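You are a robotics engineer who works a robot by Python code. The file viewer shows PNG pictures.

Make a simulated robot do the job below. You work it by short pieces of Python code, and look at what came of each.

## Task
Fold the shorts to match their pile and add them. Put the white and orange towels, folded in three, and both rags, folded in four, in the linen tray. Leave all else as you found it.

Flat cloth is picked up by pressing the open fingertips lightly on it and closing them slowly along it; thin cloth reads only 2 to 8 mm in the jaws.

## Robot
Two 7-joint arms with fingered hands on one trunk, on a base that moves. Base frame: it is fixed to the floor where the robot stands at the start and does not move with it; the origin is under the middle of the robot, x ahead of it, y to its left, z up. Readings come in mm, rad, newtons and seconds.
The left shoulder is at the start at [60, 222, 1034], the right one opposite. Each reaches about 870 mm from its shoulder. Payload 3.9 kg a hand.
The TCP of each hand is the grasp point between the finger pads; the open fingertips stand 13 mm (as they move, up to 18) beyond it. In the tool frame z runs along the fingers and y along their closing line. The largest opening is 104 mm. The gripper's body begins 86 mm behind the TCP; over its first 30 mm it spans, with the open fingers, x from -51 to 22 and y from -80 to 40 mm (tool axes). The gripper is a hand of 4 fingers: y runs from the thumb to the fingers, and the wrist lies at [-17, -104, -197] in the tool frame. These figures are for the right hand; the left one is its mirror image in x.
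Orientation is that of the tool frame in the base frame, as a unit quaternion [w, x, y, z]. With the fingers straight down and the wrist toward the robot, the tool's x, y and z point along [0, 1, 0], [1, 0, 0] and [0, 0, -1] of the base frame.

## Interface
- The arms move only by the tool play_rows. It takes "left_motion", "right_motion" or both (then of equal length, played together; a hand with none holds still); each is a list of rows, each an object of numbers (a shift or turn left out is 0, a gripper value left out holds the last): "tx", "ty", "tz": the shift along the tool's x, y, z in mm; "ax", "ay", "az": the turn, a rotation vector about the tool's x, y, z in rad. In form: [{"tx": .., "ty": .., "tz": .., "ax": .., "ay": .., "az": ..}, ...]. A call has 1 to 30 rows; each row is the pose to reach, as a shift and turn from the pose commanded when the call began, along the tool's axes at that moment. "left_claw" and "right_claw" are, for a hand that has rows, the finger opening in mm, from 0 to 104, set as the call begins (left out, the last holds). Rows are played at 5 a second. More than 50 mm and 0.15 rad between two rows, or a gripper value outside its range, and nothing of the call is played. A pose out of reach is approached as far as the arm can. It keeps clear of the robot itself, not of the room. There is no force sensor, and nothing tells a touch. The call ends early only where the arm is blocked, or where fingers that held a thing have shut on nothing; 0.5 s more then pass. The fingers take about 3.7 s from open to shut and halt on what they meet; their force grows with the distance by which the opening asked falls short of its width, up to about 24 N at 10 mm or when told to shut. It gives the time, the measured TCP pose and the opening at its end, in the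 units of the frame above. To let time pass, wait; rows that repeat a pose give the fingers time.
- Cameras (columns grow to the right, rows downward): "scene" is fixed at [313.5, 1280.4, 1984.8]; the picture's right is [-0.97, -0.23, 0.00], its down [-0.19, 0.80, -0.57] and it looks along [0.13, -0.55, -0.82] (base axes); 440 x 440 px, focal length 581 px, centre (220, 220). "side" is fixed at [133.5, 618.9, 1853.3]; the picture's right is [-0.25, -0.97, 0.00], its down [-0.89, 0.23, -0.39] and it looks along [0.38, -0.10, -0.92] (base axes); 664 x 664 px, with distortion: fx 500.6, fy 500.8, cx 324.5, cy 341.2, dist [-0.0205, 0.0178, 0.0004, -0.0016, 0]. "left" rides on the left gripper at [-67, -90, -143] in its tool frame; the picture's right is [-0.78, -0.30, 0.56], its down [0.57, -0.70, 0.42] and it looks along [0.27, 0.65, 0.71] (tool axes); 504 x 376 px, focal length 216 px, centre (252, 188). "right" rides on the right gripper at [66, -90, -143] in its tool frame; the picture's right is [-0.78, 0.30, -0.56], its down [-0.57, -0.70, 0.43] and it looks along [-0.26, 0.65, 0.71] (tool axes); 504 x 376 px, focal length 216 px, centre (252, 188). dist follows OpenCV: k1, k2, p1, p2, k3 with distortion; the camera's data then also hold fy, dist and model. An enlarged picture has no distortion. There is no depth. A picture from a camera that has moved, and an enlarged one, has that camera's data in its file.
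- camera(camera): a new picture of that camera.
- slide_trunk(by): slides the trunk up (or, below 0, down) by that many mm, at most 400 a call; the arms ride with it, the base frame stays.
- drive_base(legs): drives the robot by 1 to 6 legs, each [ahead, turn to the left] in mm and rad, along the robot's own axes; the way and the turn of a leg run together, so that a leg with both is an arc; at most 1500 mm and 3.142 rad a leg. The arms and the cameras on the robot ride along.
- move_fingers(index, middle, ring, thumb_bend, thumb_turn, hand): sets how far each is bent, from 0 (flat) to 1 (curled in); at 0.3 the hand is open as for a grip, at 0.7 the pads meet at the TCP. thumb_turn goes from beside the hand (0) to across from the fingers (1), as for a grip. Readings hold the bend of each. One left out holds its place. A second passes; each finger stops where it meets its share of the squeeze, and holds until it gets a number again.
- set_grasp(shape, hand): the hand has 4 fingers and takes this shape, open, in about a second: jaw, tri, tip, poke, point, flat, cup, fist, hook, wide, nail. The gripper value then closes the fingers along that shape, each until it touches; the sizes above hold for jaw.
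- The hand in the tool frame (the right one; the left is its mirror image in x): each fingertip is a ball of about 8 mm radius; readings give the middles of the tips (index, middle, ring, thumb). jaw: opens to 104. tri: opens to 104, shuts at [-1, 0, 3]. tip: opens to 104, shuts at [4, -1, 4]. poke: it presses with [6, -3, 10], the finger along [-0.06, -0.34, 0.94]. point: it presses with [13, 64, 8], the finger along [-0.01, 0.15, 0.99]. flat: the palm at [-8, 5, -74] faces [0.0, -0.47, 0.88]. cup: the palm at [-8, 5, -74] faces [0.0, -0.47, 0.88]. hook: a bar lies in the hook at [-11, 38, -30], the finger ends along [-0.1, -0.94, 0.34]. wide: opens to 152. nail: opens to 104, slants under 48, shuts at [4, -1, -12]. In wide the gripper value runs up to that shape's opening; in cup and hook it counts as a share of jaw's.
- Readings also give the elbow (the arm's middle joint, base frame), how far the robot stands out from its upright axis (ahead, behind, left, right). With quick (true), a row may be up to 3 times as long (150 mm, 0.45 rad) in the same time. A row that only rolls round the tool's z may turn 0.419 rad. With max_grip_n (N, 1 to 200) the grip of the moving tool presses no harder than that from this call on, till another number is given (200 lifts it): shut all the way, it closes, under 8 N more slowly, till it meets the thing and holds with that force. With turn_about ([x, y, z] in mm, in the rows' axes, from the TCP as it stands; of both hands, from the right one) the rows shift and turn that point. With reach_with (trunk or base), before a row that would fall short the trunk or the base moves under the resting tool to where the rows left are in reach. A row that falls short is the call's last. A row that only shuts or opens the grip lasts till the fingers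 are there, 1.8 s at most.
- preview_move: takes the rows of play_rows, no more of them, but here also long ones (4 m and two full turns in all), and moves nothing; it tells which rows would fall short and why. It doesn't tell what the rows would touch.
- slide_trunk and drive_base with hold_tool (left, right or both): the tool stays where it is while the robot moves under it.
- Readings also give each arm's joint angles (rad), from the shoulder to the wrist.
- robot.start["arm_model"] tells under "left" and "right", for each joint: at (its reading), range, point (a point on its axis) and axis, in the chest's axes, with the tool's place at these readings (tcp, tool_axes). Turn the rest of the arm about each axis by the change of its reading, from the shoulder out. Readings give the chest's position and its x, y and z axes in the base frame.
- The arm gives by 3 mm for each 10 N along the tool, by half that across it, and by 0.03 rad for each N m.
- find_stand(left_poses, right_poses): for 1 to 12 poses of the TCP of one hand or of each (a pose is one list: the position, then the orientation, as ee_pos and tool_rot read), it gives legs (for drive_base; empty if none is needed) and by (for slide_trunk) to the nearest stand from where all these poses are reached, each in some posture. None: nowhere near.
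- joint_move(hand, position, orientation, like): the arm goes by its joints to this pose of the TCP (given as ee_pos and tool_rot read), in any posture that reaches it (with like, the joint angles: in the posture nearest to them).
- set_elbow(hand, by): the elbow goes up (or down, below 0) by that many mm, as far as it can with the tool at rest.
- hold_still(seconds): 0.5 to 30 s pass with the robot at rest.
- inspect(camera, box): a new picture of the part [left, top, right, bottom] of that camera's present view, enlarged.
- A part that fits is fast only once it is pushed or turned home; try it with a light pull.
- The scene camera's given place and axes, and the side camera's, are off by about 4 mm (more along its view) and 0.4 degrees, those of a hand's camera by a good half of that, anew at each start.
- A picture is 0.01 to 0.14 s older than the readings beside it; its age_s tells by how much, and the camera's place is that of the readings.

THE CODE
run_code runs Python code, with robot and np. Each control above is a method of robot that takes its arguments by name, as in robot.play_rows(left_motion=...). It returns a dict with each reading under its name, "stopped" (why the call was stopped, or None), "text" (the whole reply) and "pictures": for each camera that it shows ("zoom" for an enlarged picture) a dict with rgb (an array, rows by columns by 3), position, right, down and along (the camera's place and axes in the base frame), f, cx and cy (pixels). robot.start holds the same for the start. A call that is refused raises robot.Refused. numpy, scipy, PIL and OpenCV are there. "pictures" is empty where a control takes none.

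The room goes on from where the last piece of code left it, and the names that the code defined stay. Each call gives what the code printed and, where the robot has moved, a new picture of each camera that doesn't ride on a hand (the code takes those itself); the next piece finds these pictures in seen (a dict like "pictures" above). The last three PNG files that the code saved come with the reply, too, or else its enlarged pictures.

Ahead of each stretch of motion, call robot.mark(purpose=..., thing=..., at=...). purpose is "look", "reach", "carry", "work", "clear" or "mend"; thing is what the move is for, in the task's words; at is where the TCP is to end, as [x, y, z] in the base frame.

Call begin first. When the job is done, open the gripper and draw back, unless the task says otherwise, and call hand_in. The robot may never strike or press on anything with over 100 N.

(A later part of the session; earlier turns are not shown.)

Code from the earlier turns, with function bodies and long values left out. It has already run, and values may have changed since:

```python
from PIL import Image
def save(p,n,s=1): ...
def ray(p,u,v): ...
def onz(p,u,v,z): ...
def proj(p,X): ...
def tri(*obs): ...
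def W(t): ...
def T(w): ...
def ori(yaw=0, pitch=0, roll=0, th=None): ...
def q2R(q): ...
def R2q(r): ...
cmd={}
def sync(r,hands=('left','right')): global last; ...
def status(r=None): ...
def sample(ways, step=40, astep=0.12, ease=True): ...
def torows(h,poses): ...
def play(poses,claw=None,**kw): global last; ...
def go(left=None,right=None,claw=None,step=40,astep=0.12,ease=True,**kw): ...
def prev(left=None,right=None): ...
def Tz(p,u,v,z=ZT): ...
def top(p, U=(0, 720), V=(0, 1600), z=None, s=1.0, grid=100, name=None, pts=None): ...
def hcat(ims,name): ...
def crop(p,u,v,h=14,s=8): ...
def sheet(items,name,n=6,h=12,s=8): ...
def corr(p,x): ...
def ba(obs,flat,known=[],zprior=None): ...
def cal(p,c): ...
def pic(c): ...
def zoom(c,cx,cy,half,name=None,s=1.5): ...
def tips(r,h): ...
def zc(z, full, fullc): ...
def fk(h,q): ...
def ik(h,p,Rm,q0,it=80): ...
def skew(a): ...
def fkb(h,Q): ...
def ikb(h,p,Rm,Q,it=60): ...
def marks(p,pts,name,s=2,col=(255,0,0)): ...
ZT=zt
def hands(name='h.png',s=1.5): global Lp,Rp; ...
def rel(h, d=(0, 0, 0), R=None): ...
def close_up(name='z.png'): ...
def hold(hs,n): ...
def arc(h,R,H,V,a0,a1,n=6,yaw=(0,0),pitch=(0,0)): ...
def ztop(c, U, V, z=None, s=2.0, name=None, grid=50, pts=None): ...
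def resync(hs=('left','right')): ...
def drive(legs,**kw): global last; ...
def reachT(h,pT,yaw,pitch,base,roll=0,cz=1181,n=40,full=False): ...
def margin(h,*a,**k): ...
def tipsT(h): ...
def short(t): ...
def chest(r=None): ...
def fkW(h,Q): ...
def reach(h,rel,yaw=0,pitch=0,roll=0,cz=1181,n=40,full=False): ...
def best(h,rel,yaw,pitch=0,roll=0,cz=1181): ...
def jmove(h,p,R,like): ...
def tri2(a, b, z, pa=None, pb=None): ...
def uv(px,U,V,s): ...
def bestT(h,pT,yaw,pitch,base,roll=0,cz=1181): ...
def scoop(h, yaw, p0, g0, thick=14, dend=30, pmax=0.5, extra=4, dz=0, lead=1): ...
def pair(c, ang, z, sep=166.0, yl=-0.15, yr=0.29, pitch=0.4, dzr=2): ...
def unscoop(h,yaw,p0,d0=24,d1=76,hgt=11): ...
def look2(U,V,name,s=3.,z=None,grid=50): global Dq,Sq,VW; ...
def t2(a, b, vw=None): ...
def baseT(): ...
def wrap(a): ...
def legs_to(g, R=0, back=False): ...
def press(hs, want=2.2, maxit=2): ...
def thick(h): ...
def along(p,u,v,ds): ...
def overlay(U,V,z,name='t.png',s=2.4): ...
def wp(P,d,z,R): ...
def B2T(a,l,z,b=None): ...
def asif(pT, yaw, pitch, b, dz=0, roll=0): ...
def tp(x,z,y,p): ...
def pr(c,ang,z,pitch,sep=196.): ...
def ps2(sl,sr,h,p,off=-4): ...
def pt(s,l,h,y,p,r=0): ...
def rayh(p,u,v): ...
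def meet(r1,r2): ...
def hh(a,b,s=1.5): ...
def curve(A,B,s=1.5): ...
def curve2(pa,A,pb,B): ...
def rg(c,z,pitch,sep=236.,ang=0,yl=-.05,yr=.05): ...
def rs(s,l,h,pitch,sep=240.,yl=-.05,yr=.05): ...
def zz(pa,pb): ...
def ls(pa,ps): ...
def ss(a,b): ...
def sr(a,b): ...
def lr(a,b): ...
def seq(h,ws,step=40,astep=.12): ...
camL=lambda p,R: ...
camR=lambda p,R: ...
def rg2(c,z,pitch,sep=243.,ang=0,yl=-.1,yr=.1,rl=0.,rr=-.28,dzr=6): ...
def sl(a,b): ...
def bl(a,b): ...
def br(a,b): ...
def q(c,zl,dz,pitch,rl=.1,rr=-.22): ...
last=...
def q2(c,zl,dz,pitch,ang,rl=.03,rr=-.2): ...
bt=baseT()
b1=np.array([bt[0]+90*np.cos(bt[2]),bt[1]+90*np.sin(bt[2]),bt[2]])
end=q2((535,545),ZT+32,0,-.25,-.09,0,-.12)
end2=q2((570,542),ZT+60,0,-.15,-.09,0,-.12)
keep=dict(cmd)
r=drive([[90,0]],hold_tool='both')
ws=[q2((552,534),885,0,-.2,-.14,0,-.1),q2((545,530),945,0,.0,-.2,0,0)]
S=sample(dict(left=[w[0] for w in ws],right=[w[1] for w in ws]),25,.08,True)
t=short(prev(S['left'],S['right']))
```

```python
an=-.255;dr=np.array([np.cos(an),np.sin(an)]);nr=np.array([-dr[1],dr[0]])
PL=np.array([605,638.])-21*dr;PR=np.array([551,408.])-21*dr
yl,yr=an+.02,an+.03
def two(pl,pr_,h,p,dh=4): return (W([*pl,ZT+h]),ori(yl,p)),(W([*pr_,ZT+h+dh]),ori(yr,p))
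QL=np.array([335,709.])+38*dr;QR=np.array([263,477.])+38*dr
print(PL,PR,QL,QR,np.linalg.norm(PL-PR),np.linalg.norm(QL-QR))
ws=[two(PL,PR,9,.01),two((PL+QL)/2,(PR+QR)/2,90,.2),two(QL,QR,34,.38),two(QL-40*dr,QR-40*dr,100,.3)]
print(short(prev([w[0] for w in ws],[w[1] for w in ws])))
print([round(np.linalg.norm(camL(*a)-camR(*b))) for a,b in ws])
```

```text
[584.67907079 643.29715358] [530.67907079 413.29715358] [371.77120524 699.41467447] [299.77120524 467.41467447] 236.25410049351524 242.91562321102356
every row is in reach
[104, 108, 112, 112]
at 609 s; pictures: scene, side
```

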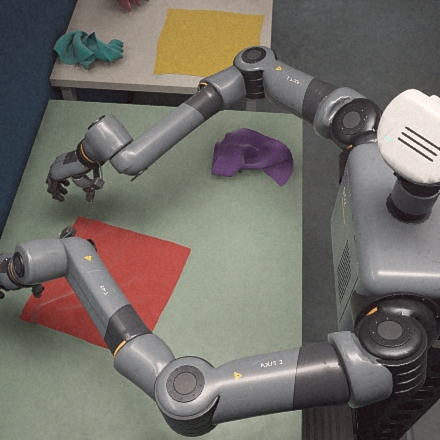

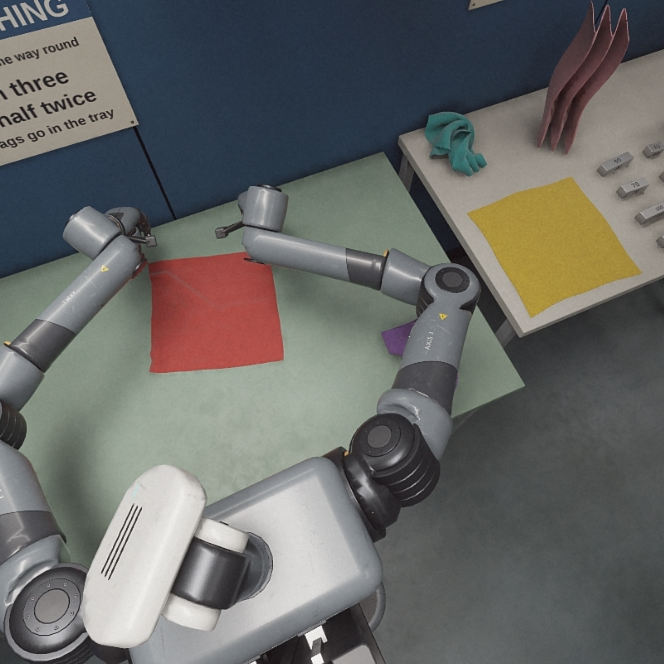

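```python
w=two(PL,PR,9,.01)
robot.mark(purpose='reach',thing='red rag',at=list(map(float,w[0][0])))
a=two(PL,PR,40,.01);b=two(PL,PR,20,.01)
go([a[0],b[0]],[a[1],b[1]],step=25)
print(tipsT('left'),tipsT('right'));hands();overlay((470,660),(340,720),ZT+1,'t.png',2.4)
```

```text
[[613. 626. 838.]
 [618. 646. 838.]
 [622. 667. 842.]
 [554. 650. 839.]] [[562. 415. 843.]
 [557. 396. 842.]
 [553. 375. 845.]
 [499. 421. 843.]]
at 610 s; pictures: scene, side, h.png, t.png
```

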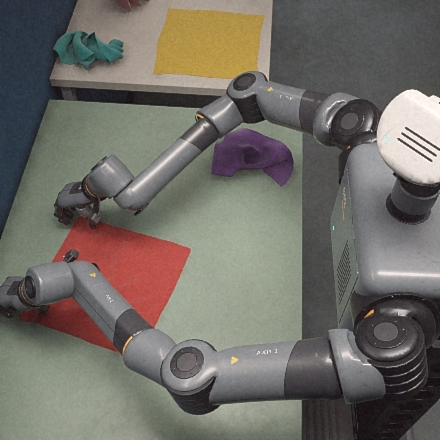

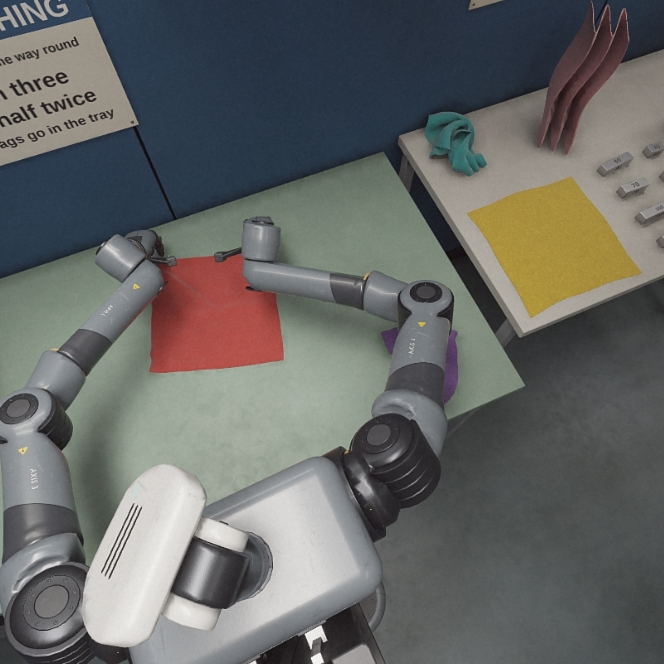

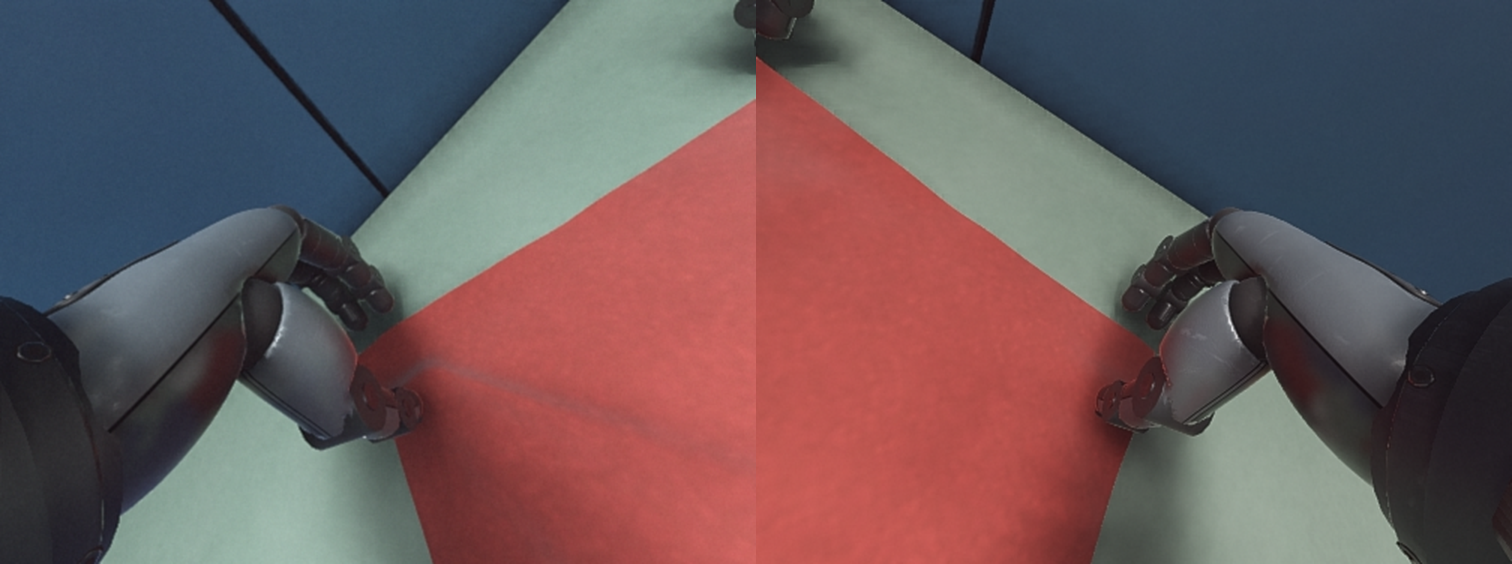

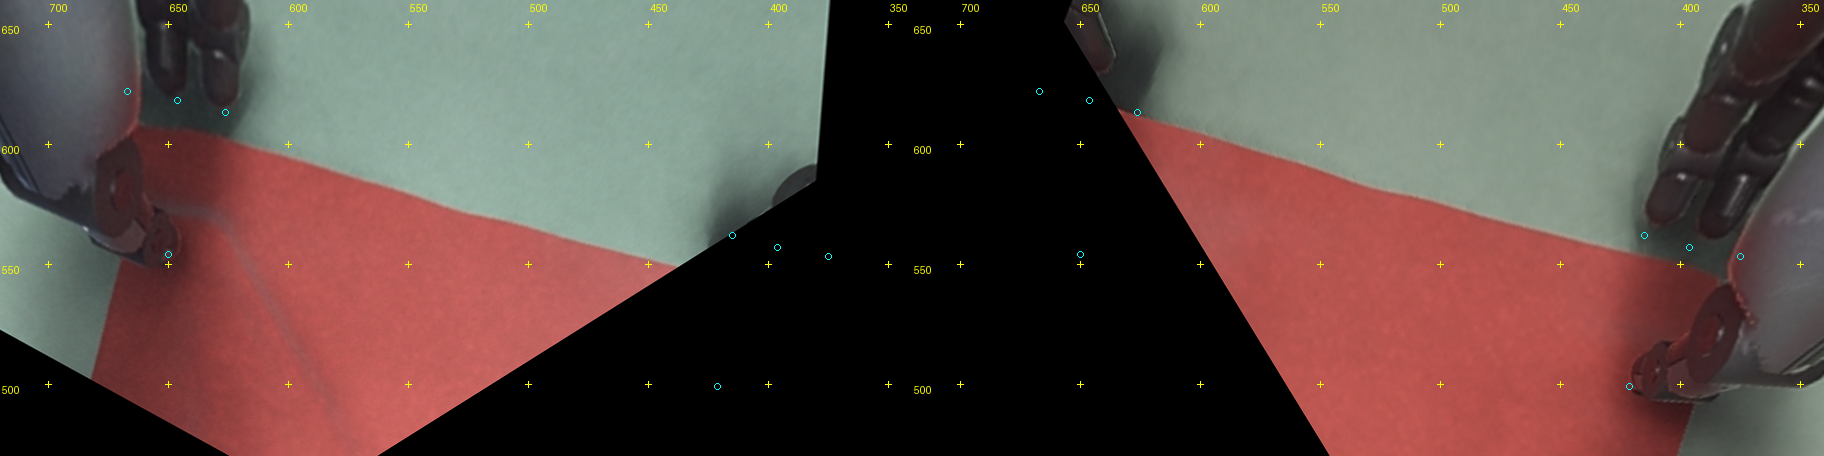

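```python
w=two(PL,PR,7,.01);go([w[0]],[w[1]],step=7)
press(['left','right'],2.2,3);print(tipsT('left'),tipsT('right'))
play(hold(['left','right'],10),claw=dict(left=0,right=0))
print(thick('left'),thick('right'))
robot.mark(purpose='work',thing='red rag',at=list(map(float,two(QL,QR,34,.38)[0][0])))
w=two(PL-18*dr,PR-18*dr,40,.06);go([w[0]],[w[1]],step=14)
status();print(thick('left'),thick('right'));close_up('z.png')
look2((240,660),(330,760),'l.png',s=2.1,z=ZT+3)
```

```text
give {'left': np.float64(2.9), 'right': np.float64(2.9)} z {'left': 828.5, 'right': 836.2}
[[613. 626. 825.]
 [617. 646. 825.]
 [621. 667. 829.]
 [552. 650. 825.]] [[562. 415. 833.]
 [557. 395. 832.]
 [553. 374. 835.]
 [499. 420. 833.]]
[3.  3.6] [-5.1  3.1]
left T [567.  647.9 862.7] err [-0.3  0.1  0.4] rot err 0.005 gap 0.0 elb [ 184.  903. 1116.] q [ 1.23  0.51 -1.39  1.2   0.82 -0.8   0.97]
right T [512.6 418.1 866.4] err [-0.7  0.2  0.1] rot err 0.003 gap 0.0 elb [ 126.  206. 1096.] q [ 0.87  0.98 -1.12  1.69  0.53 -1.13  1.36]
base [-169.  616.] 0.038 chest z 1180.7 t 617.6 stopped None
[3.  3.6] [-4.9  1.9]
at 618 s; pictures: scene, side, z.png, l.png
```

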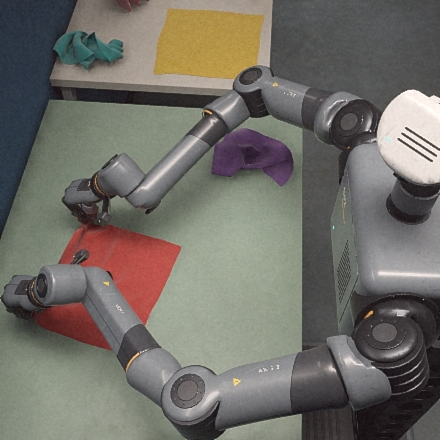

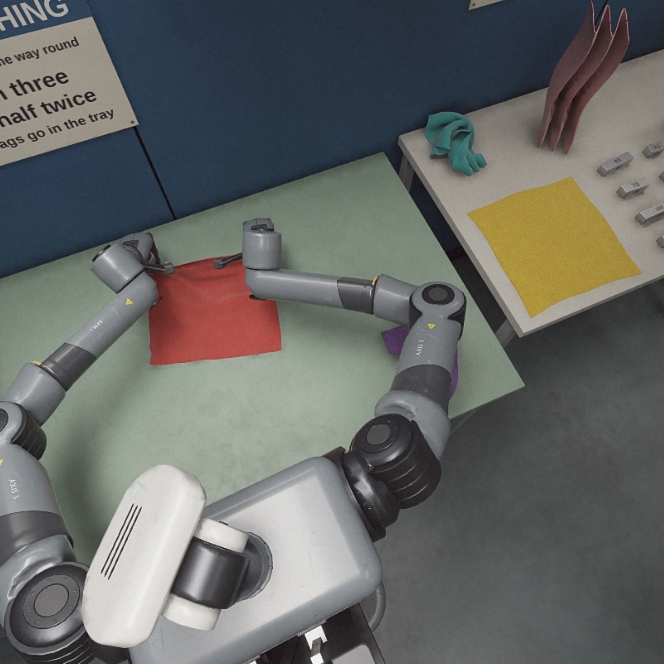

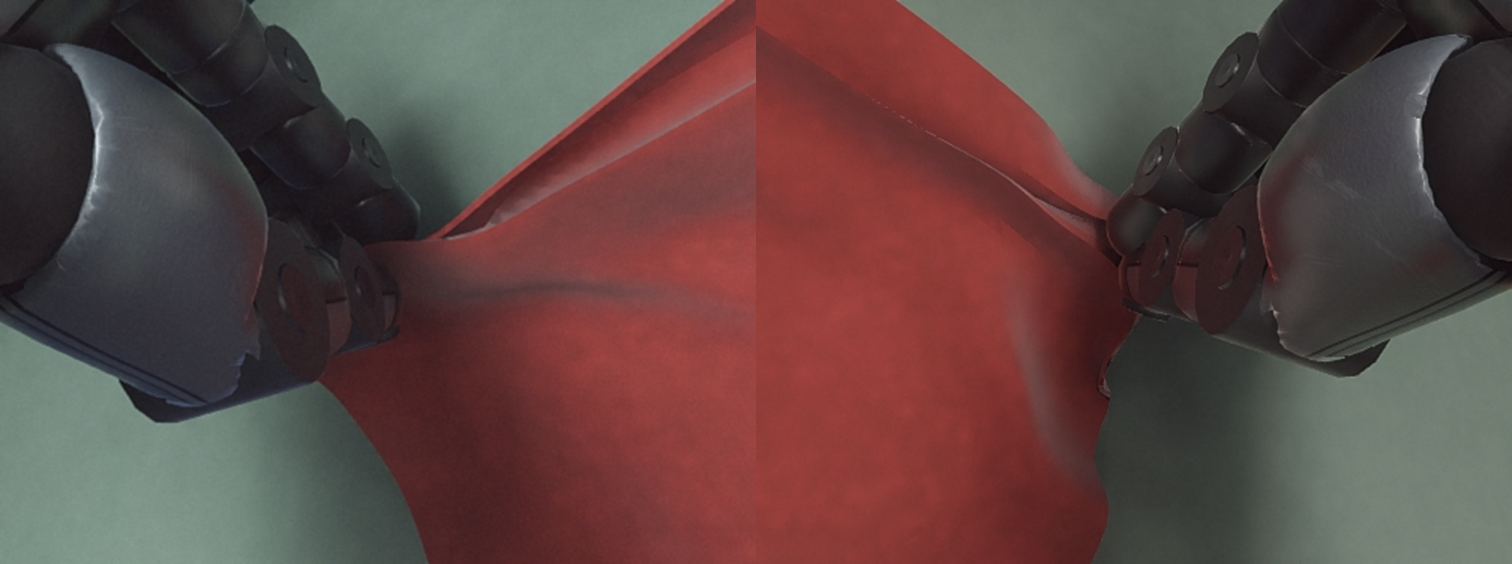

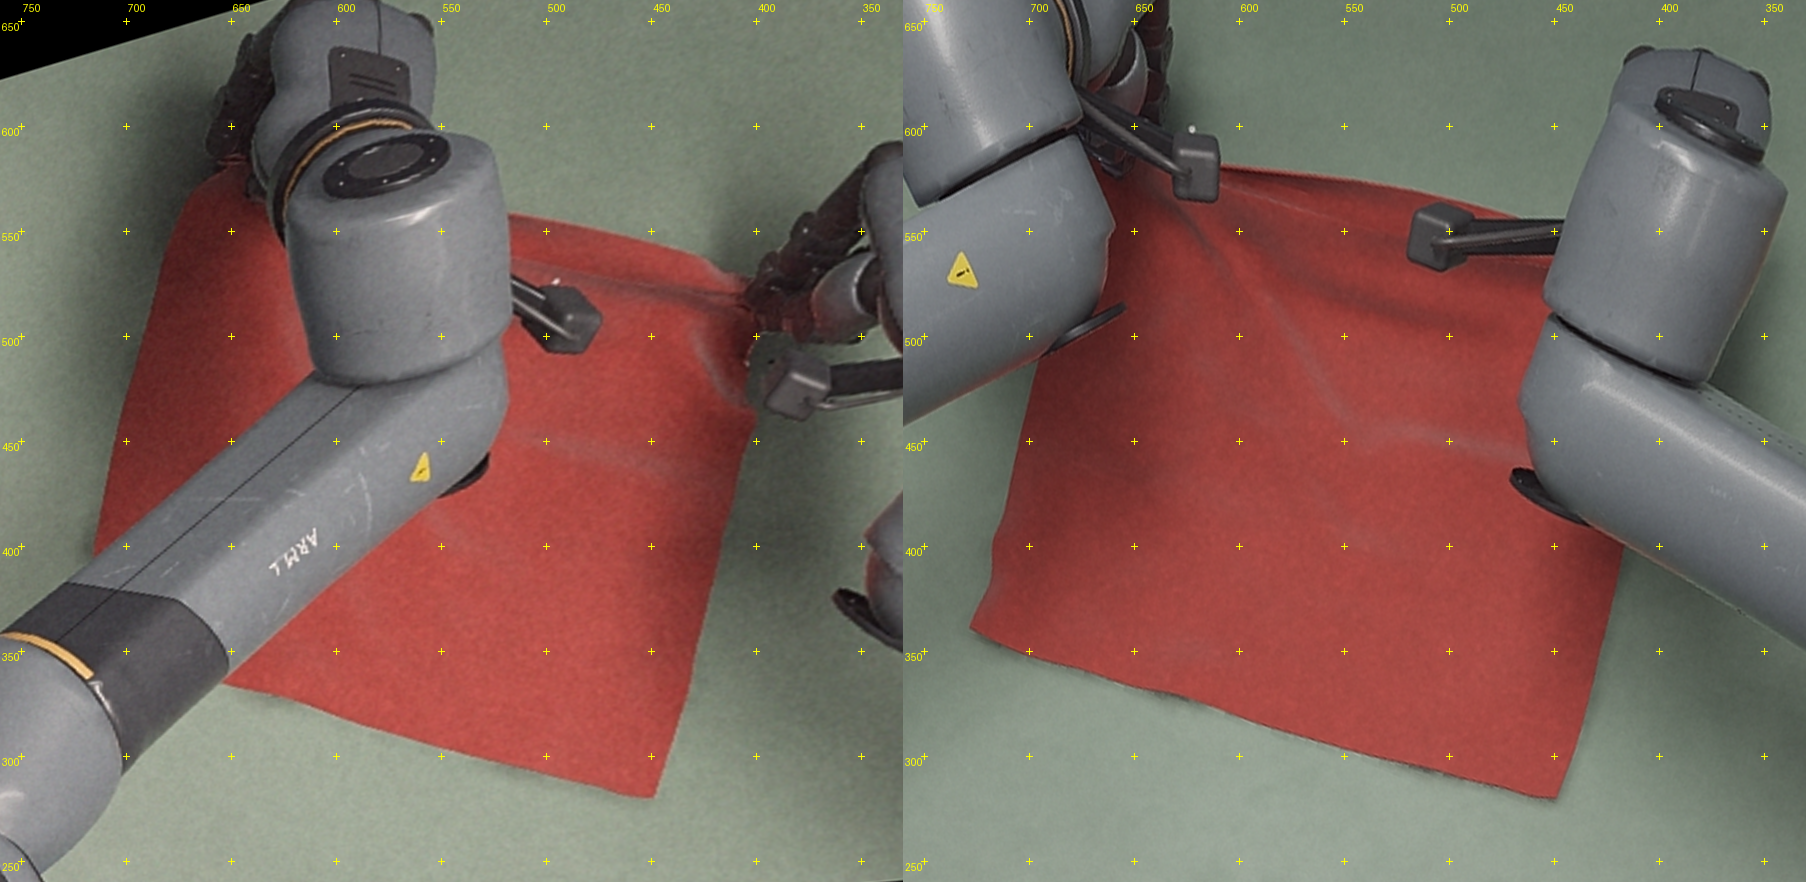

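```python
hands()
Zb=zoom('scene',90,225,25);Zr=zoom('right',240,275,55)
hcat([Image.fromarray(Zb['rgb']).resize((752,752),Image.LANCZOS),Image.fromarray(Zr['rgb']).resize((1008,752),Image.LANCZOS)],'a.png')
print(tipsT('right'),last['right_fingertips'])
overlay((420,620),(340,500),ZT+20,'t.png',4)
```

```text
[[511. 424. 864.]
 [514. 407. 861.]
 [507. 389. 867.]
 [504. 418. 863.]] [[5.5, -3.4, 2.1], [-10.8, 4.1, 5.3], [-29.3, 0.6, -0.2], [-2.0, -8.9, 2.8]]
at 618 s; pictures: h.png, a.png, t.png
```

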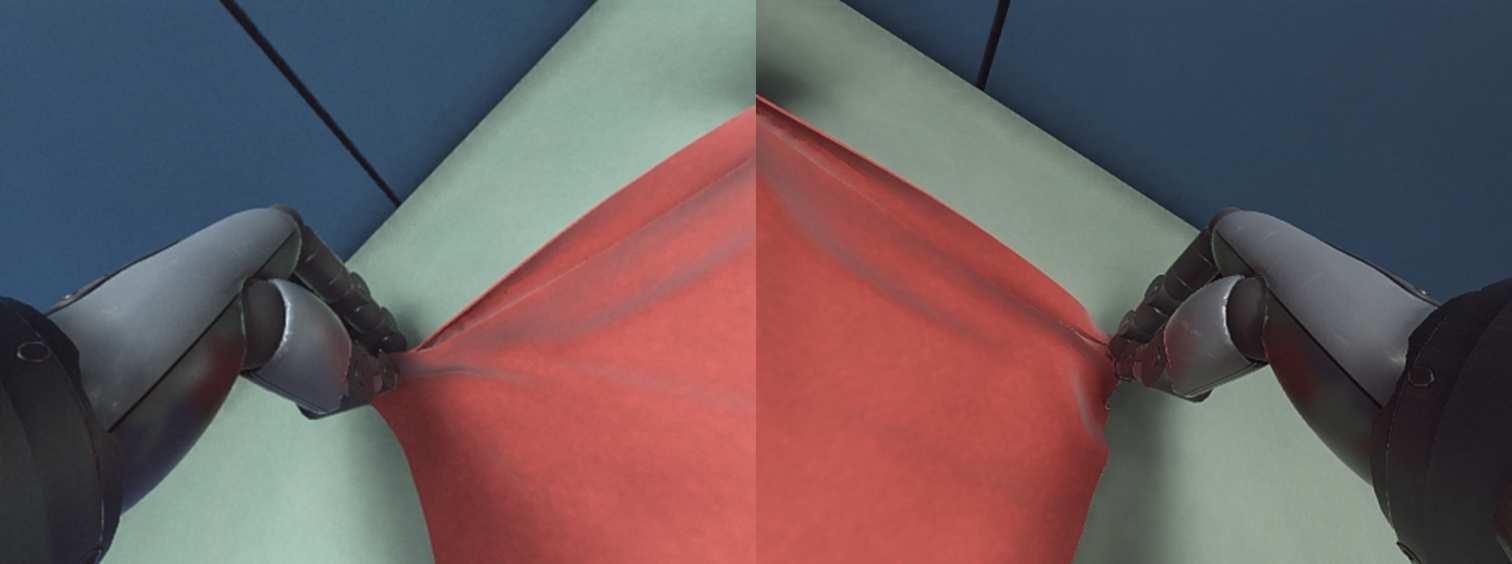

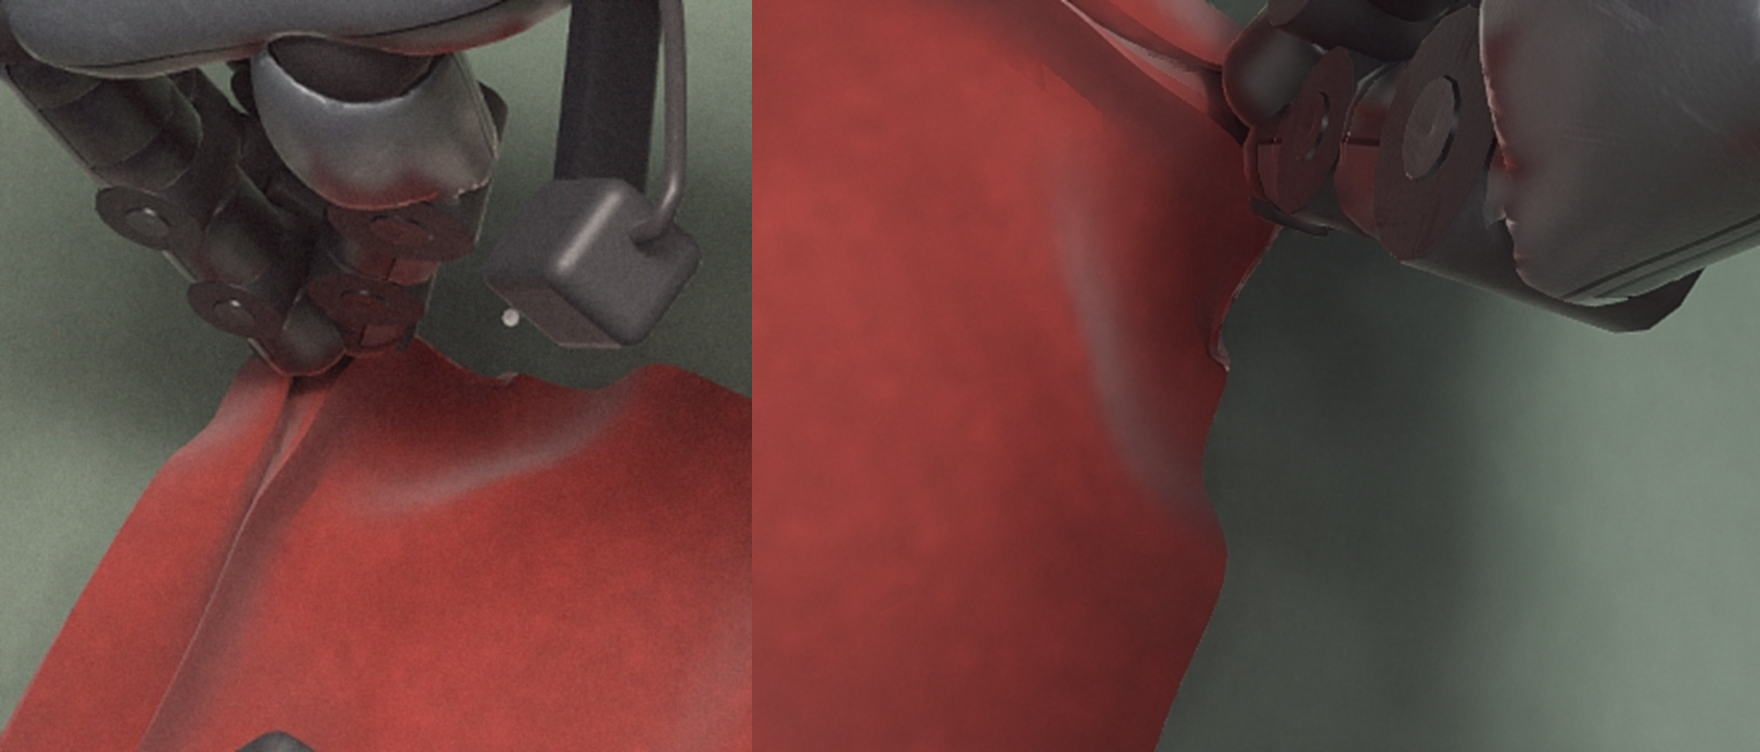

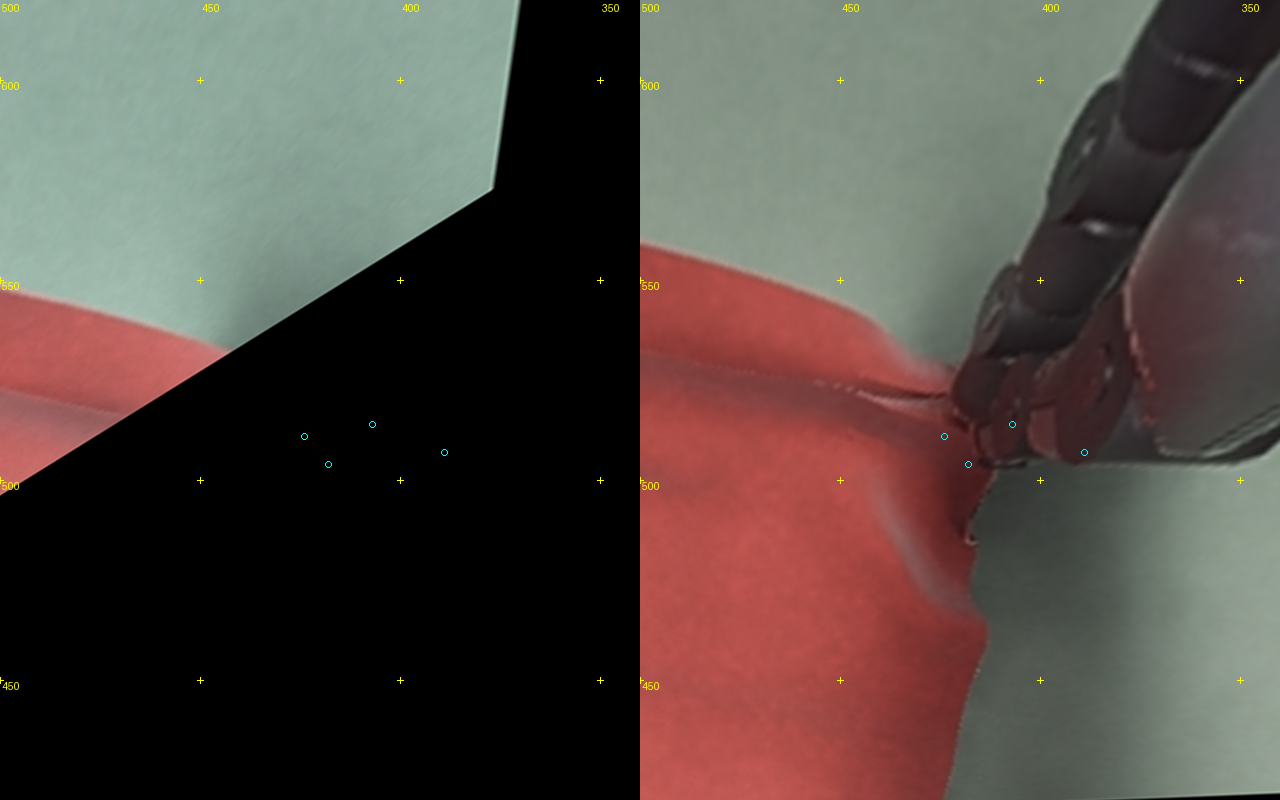

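```python
NL=np.array([361,729.]);NR=np.array([280,449.]);an=-.272;dr=np.array([np.cos(an),np.sin(an)]);nr=np.array([-dr[1],dr[0]])
def fd(s,h,p,ml=20,mr=18,ds=0,dh=3): 
    return (W([*(NL+dr*s-nr*ml),ZT+h]),ori(an+.02,p)),(W([*(NR+dr*(s+ds)+nr*mr),ZT+h+dh]),ori(an+.03,p))
for h,N in(('left',NL),('right',NR)):
    d=T(cmd[h][0])[:2]-N;print(h,d@dr,d@nr)
ws=[fd(180,72,.12,20,26,8),fd(135,92,.2,20,20,5),fd(95,72,.3,20,18,3)]
print([round(np.linalg.norm(a[0]-b[0])) for a,b in ws])
S=sample(dict(left=[w[0] for w in ws],right=[w[1] for w in ws]),20,.06,True)
t=short(prev(S['left'],S['right']));print(len(S['left']),t)
if t.startswith('every'):
    play(S);status();print(thick('left'),thick('right'));hands()
    look2((240,560),(360,780),'l.png',s=2.1,z=ZT+3)
```

```text
left 220.4830172829683 -22.764738868841864
right 233.05745376656532 32.650814427322004
[246, 251, 253]
10 every row is in reach
left T [445.4 681.4 895.1] err [-1.3 -3.   0.8] rot err 0.008 gap 0.0 elb [ 110. 1028. 1102.] q [ 0.96  0.94 -1.34  1.93  0.19 -0.9   1.41]
right T [378.6 442.8 898.7] err [-1.   2.7  1.4] rot err 0.009 gap 0.0 elb [  63.  155. 1098.] q [ 0.65  1.19 -1.19  2.26  0.04 -1.39  1.73]
base [-169.  616.] 0.038 chest z 1181.2 t 620.0 stopped None
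[3.4 3.6] [-4.9  2.1]
at 620 s; pictures: scene, side, h.png, l.png
```

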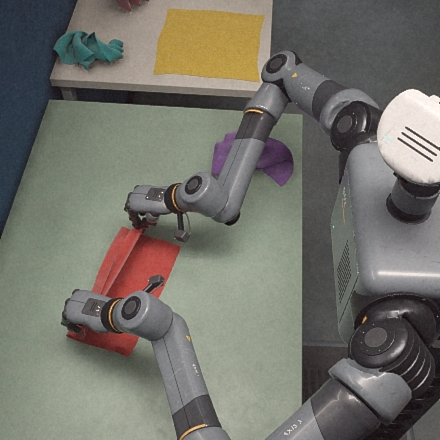

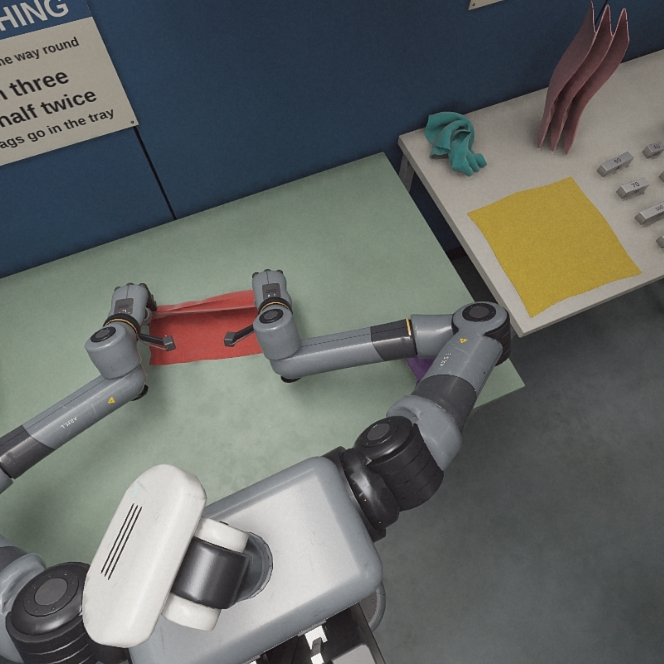

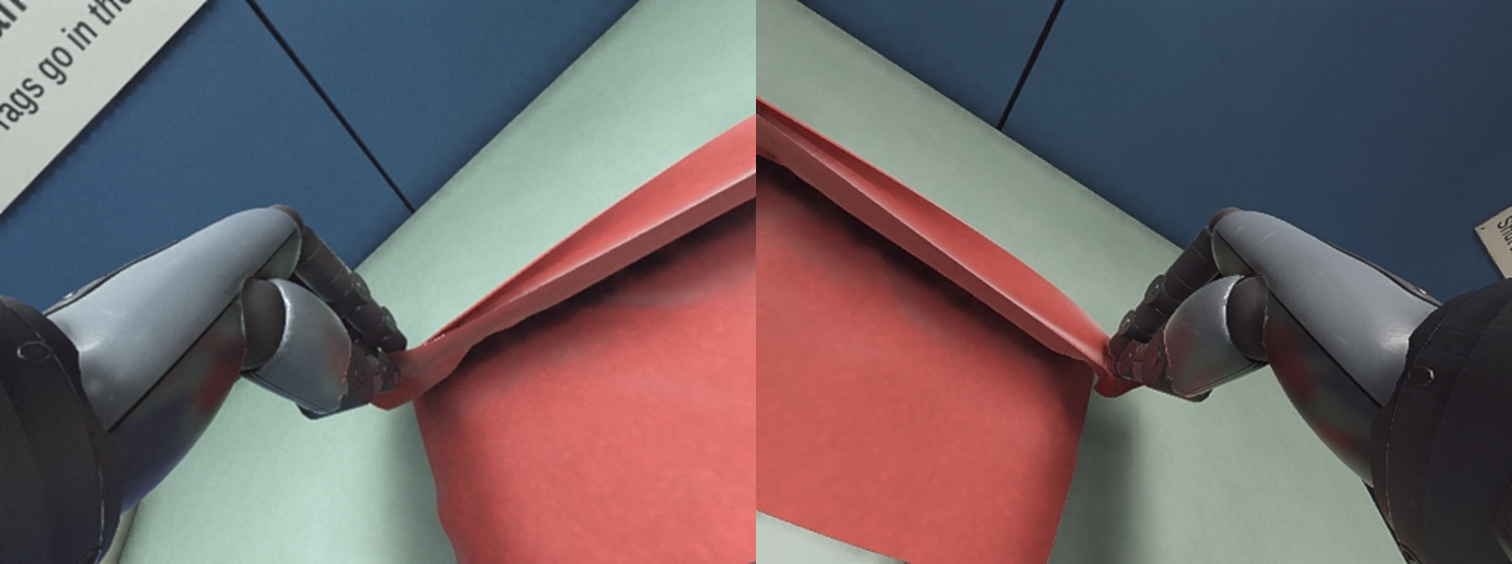

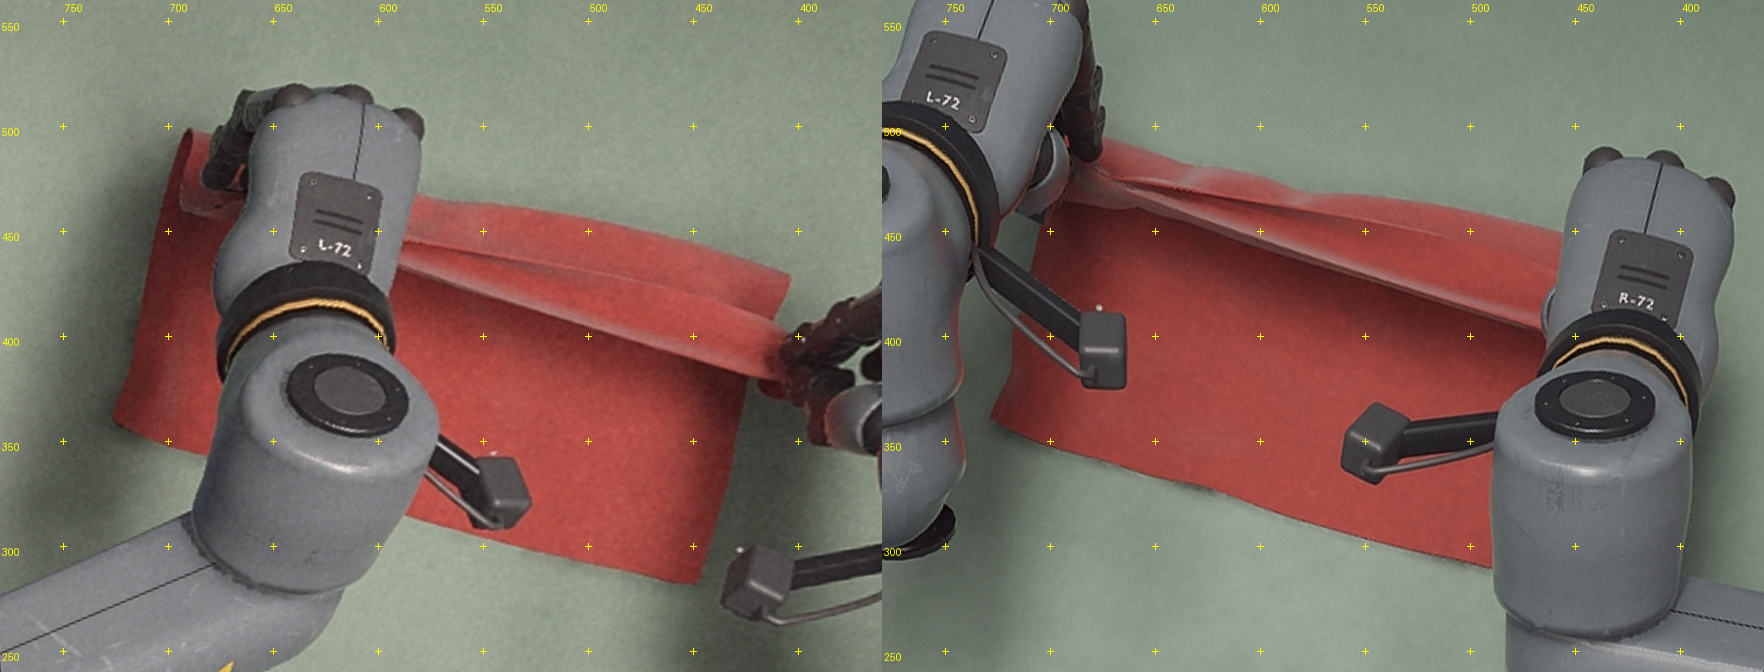

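```python
ws=[fd(75,50,.36,22,25,-4),fd(56,34,.38,22,26,-9)]
S=sample(dict(left=[w[0] for w in ws],right=[w[1] for w in ws]),14,.06,True)
t=short(prev(S['left'],S['right']));print(len(S['left']),t)
if t.startswith('every'):
    play(S);status();hands()
    look2((240,560),(360,780),'l.png',s=2.1,z=ZT+10)
```

```text
6 every row is in reach
left T [408.7 692.3 856.8] err [-0.2 -0.5  0.5] rot err 0.006 gap 0.0 elb [  76. 1044. 1070.] q [ 0.77  0.97 -1.34  1.98 -0.12 -0.87  1.53]
right T [331.5 462.2 859.7] err [-0.9  0.7  0.4] rot err 0.006 gap 0.0 elb [  51.  163. 1065.] q [ 0.56  1.11 -1.33  2.27 -0.25 -1.48  1.84]
base [-169.  616.] 0.038 chest z 1180.7 t 621.8 stopped None
at 622 s; pictures: scene, side, h.png, l.png
```

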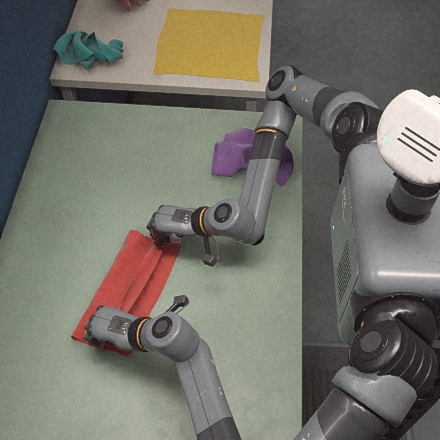

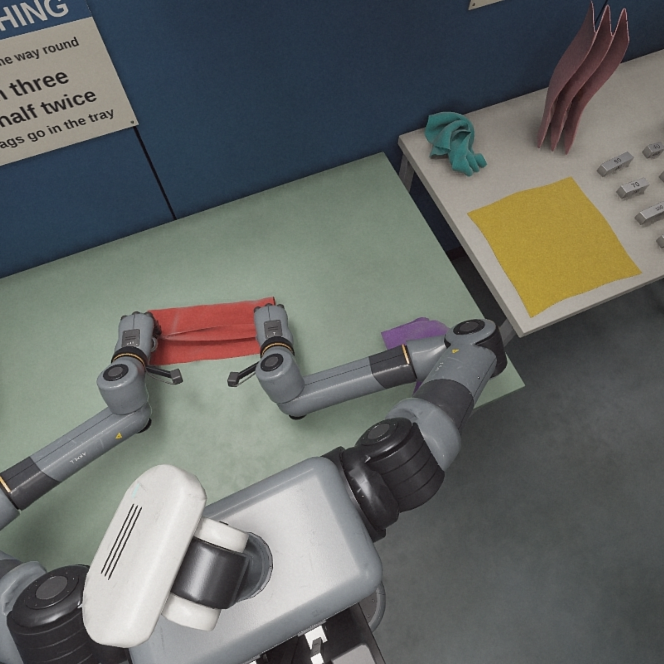

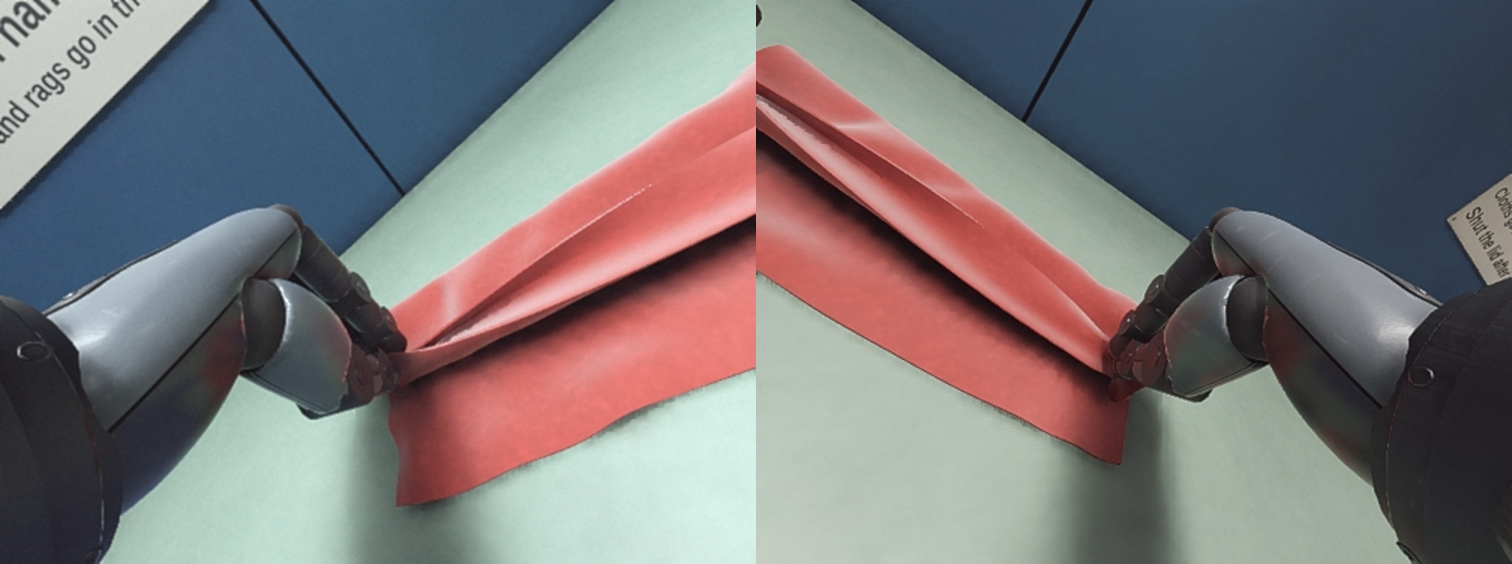

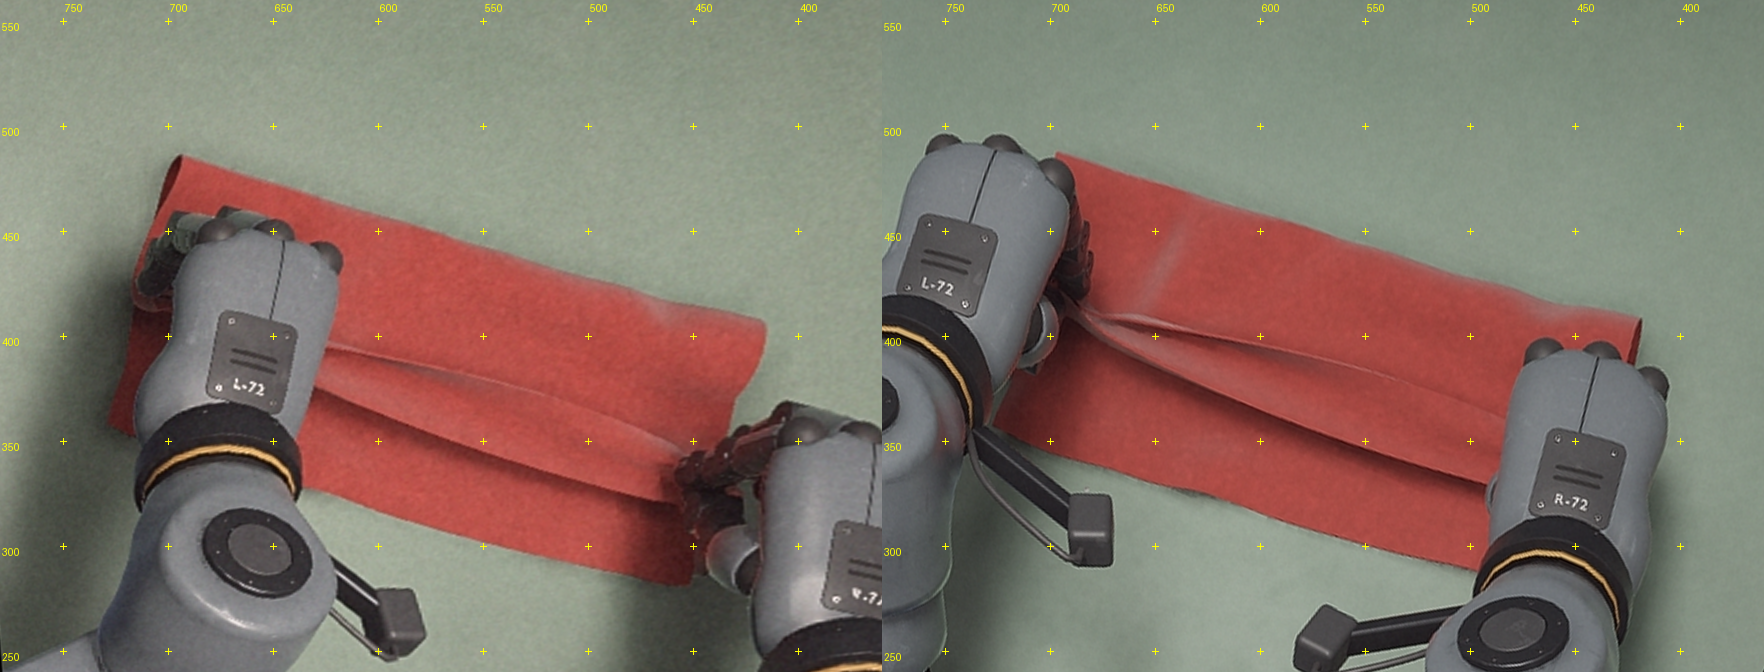

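```python
robot.mark(purpose='clear',thing='red rag',at=list(map(float,fd(10,110,.25)[0][0])))
ws=[fd(56-i*1.2,34+i*.5,.38,22,26,-9) for i in range(1,9)]
play(dict(left=[w[0] for w in ws],right=[w[1] for w in ws]),claw=dict(left=46,right=46))
ws=[fd(25,58,.36,20,24,-5),fd(15,115,.25,10,10,0)]
S=sample(dict(left=[w[0] for w in ws],right=[w[1] for w in ws]),22,.06,True)
t=short(prev(S['left'],S['right']));print(len(S['left']),t)
if t.startswith('every'):
    play(S);status();hands()
    look2((240,560),(360,780),'l.png',s=2.1,z=ZT+5)
    overlay((240,540),(380,780),ZT+3,'t.png',2.2)
```

```text
6 every row is in reach
left T [372.6 715.6 937.3] err [-0.2  0.3  0. ] rot err 0.002 gap 47.1 elb [  68. 1076. 1142.] q [ 0.93  1.2  -1.3   2.28  0.28 -1.    1.4 ]
right T [296.4 454.9 940.9] err [-0.7  0.2  0.6] rot err 0.003 gap 45.5 elb [ -7. 183. 997.] q [ 0.2   0.91 -0.78  2.51 -0.11 -1.68  1.34]
base [-169.  616.] 0.038 chest z 1181.7 t 626.1 stopped None
at 626 s; pictures: scene, side, h.png, l.png, t.png
```

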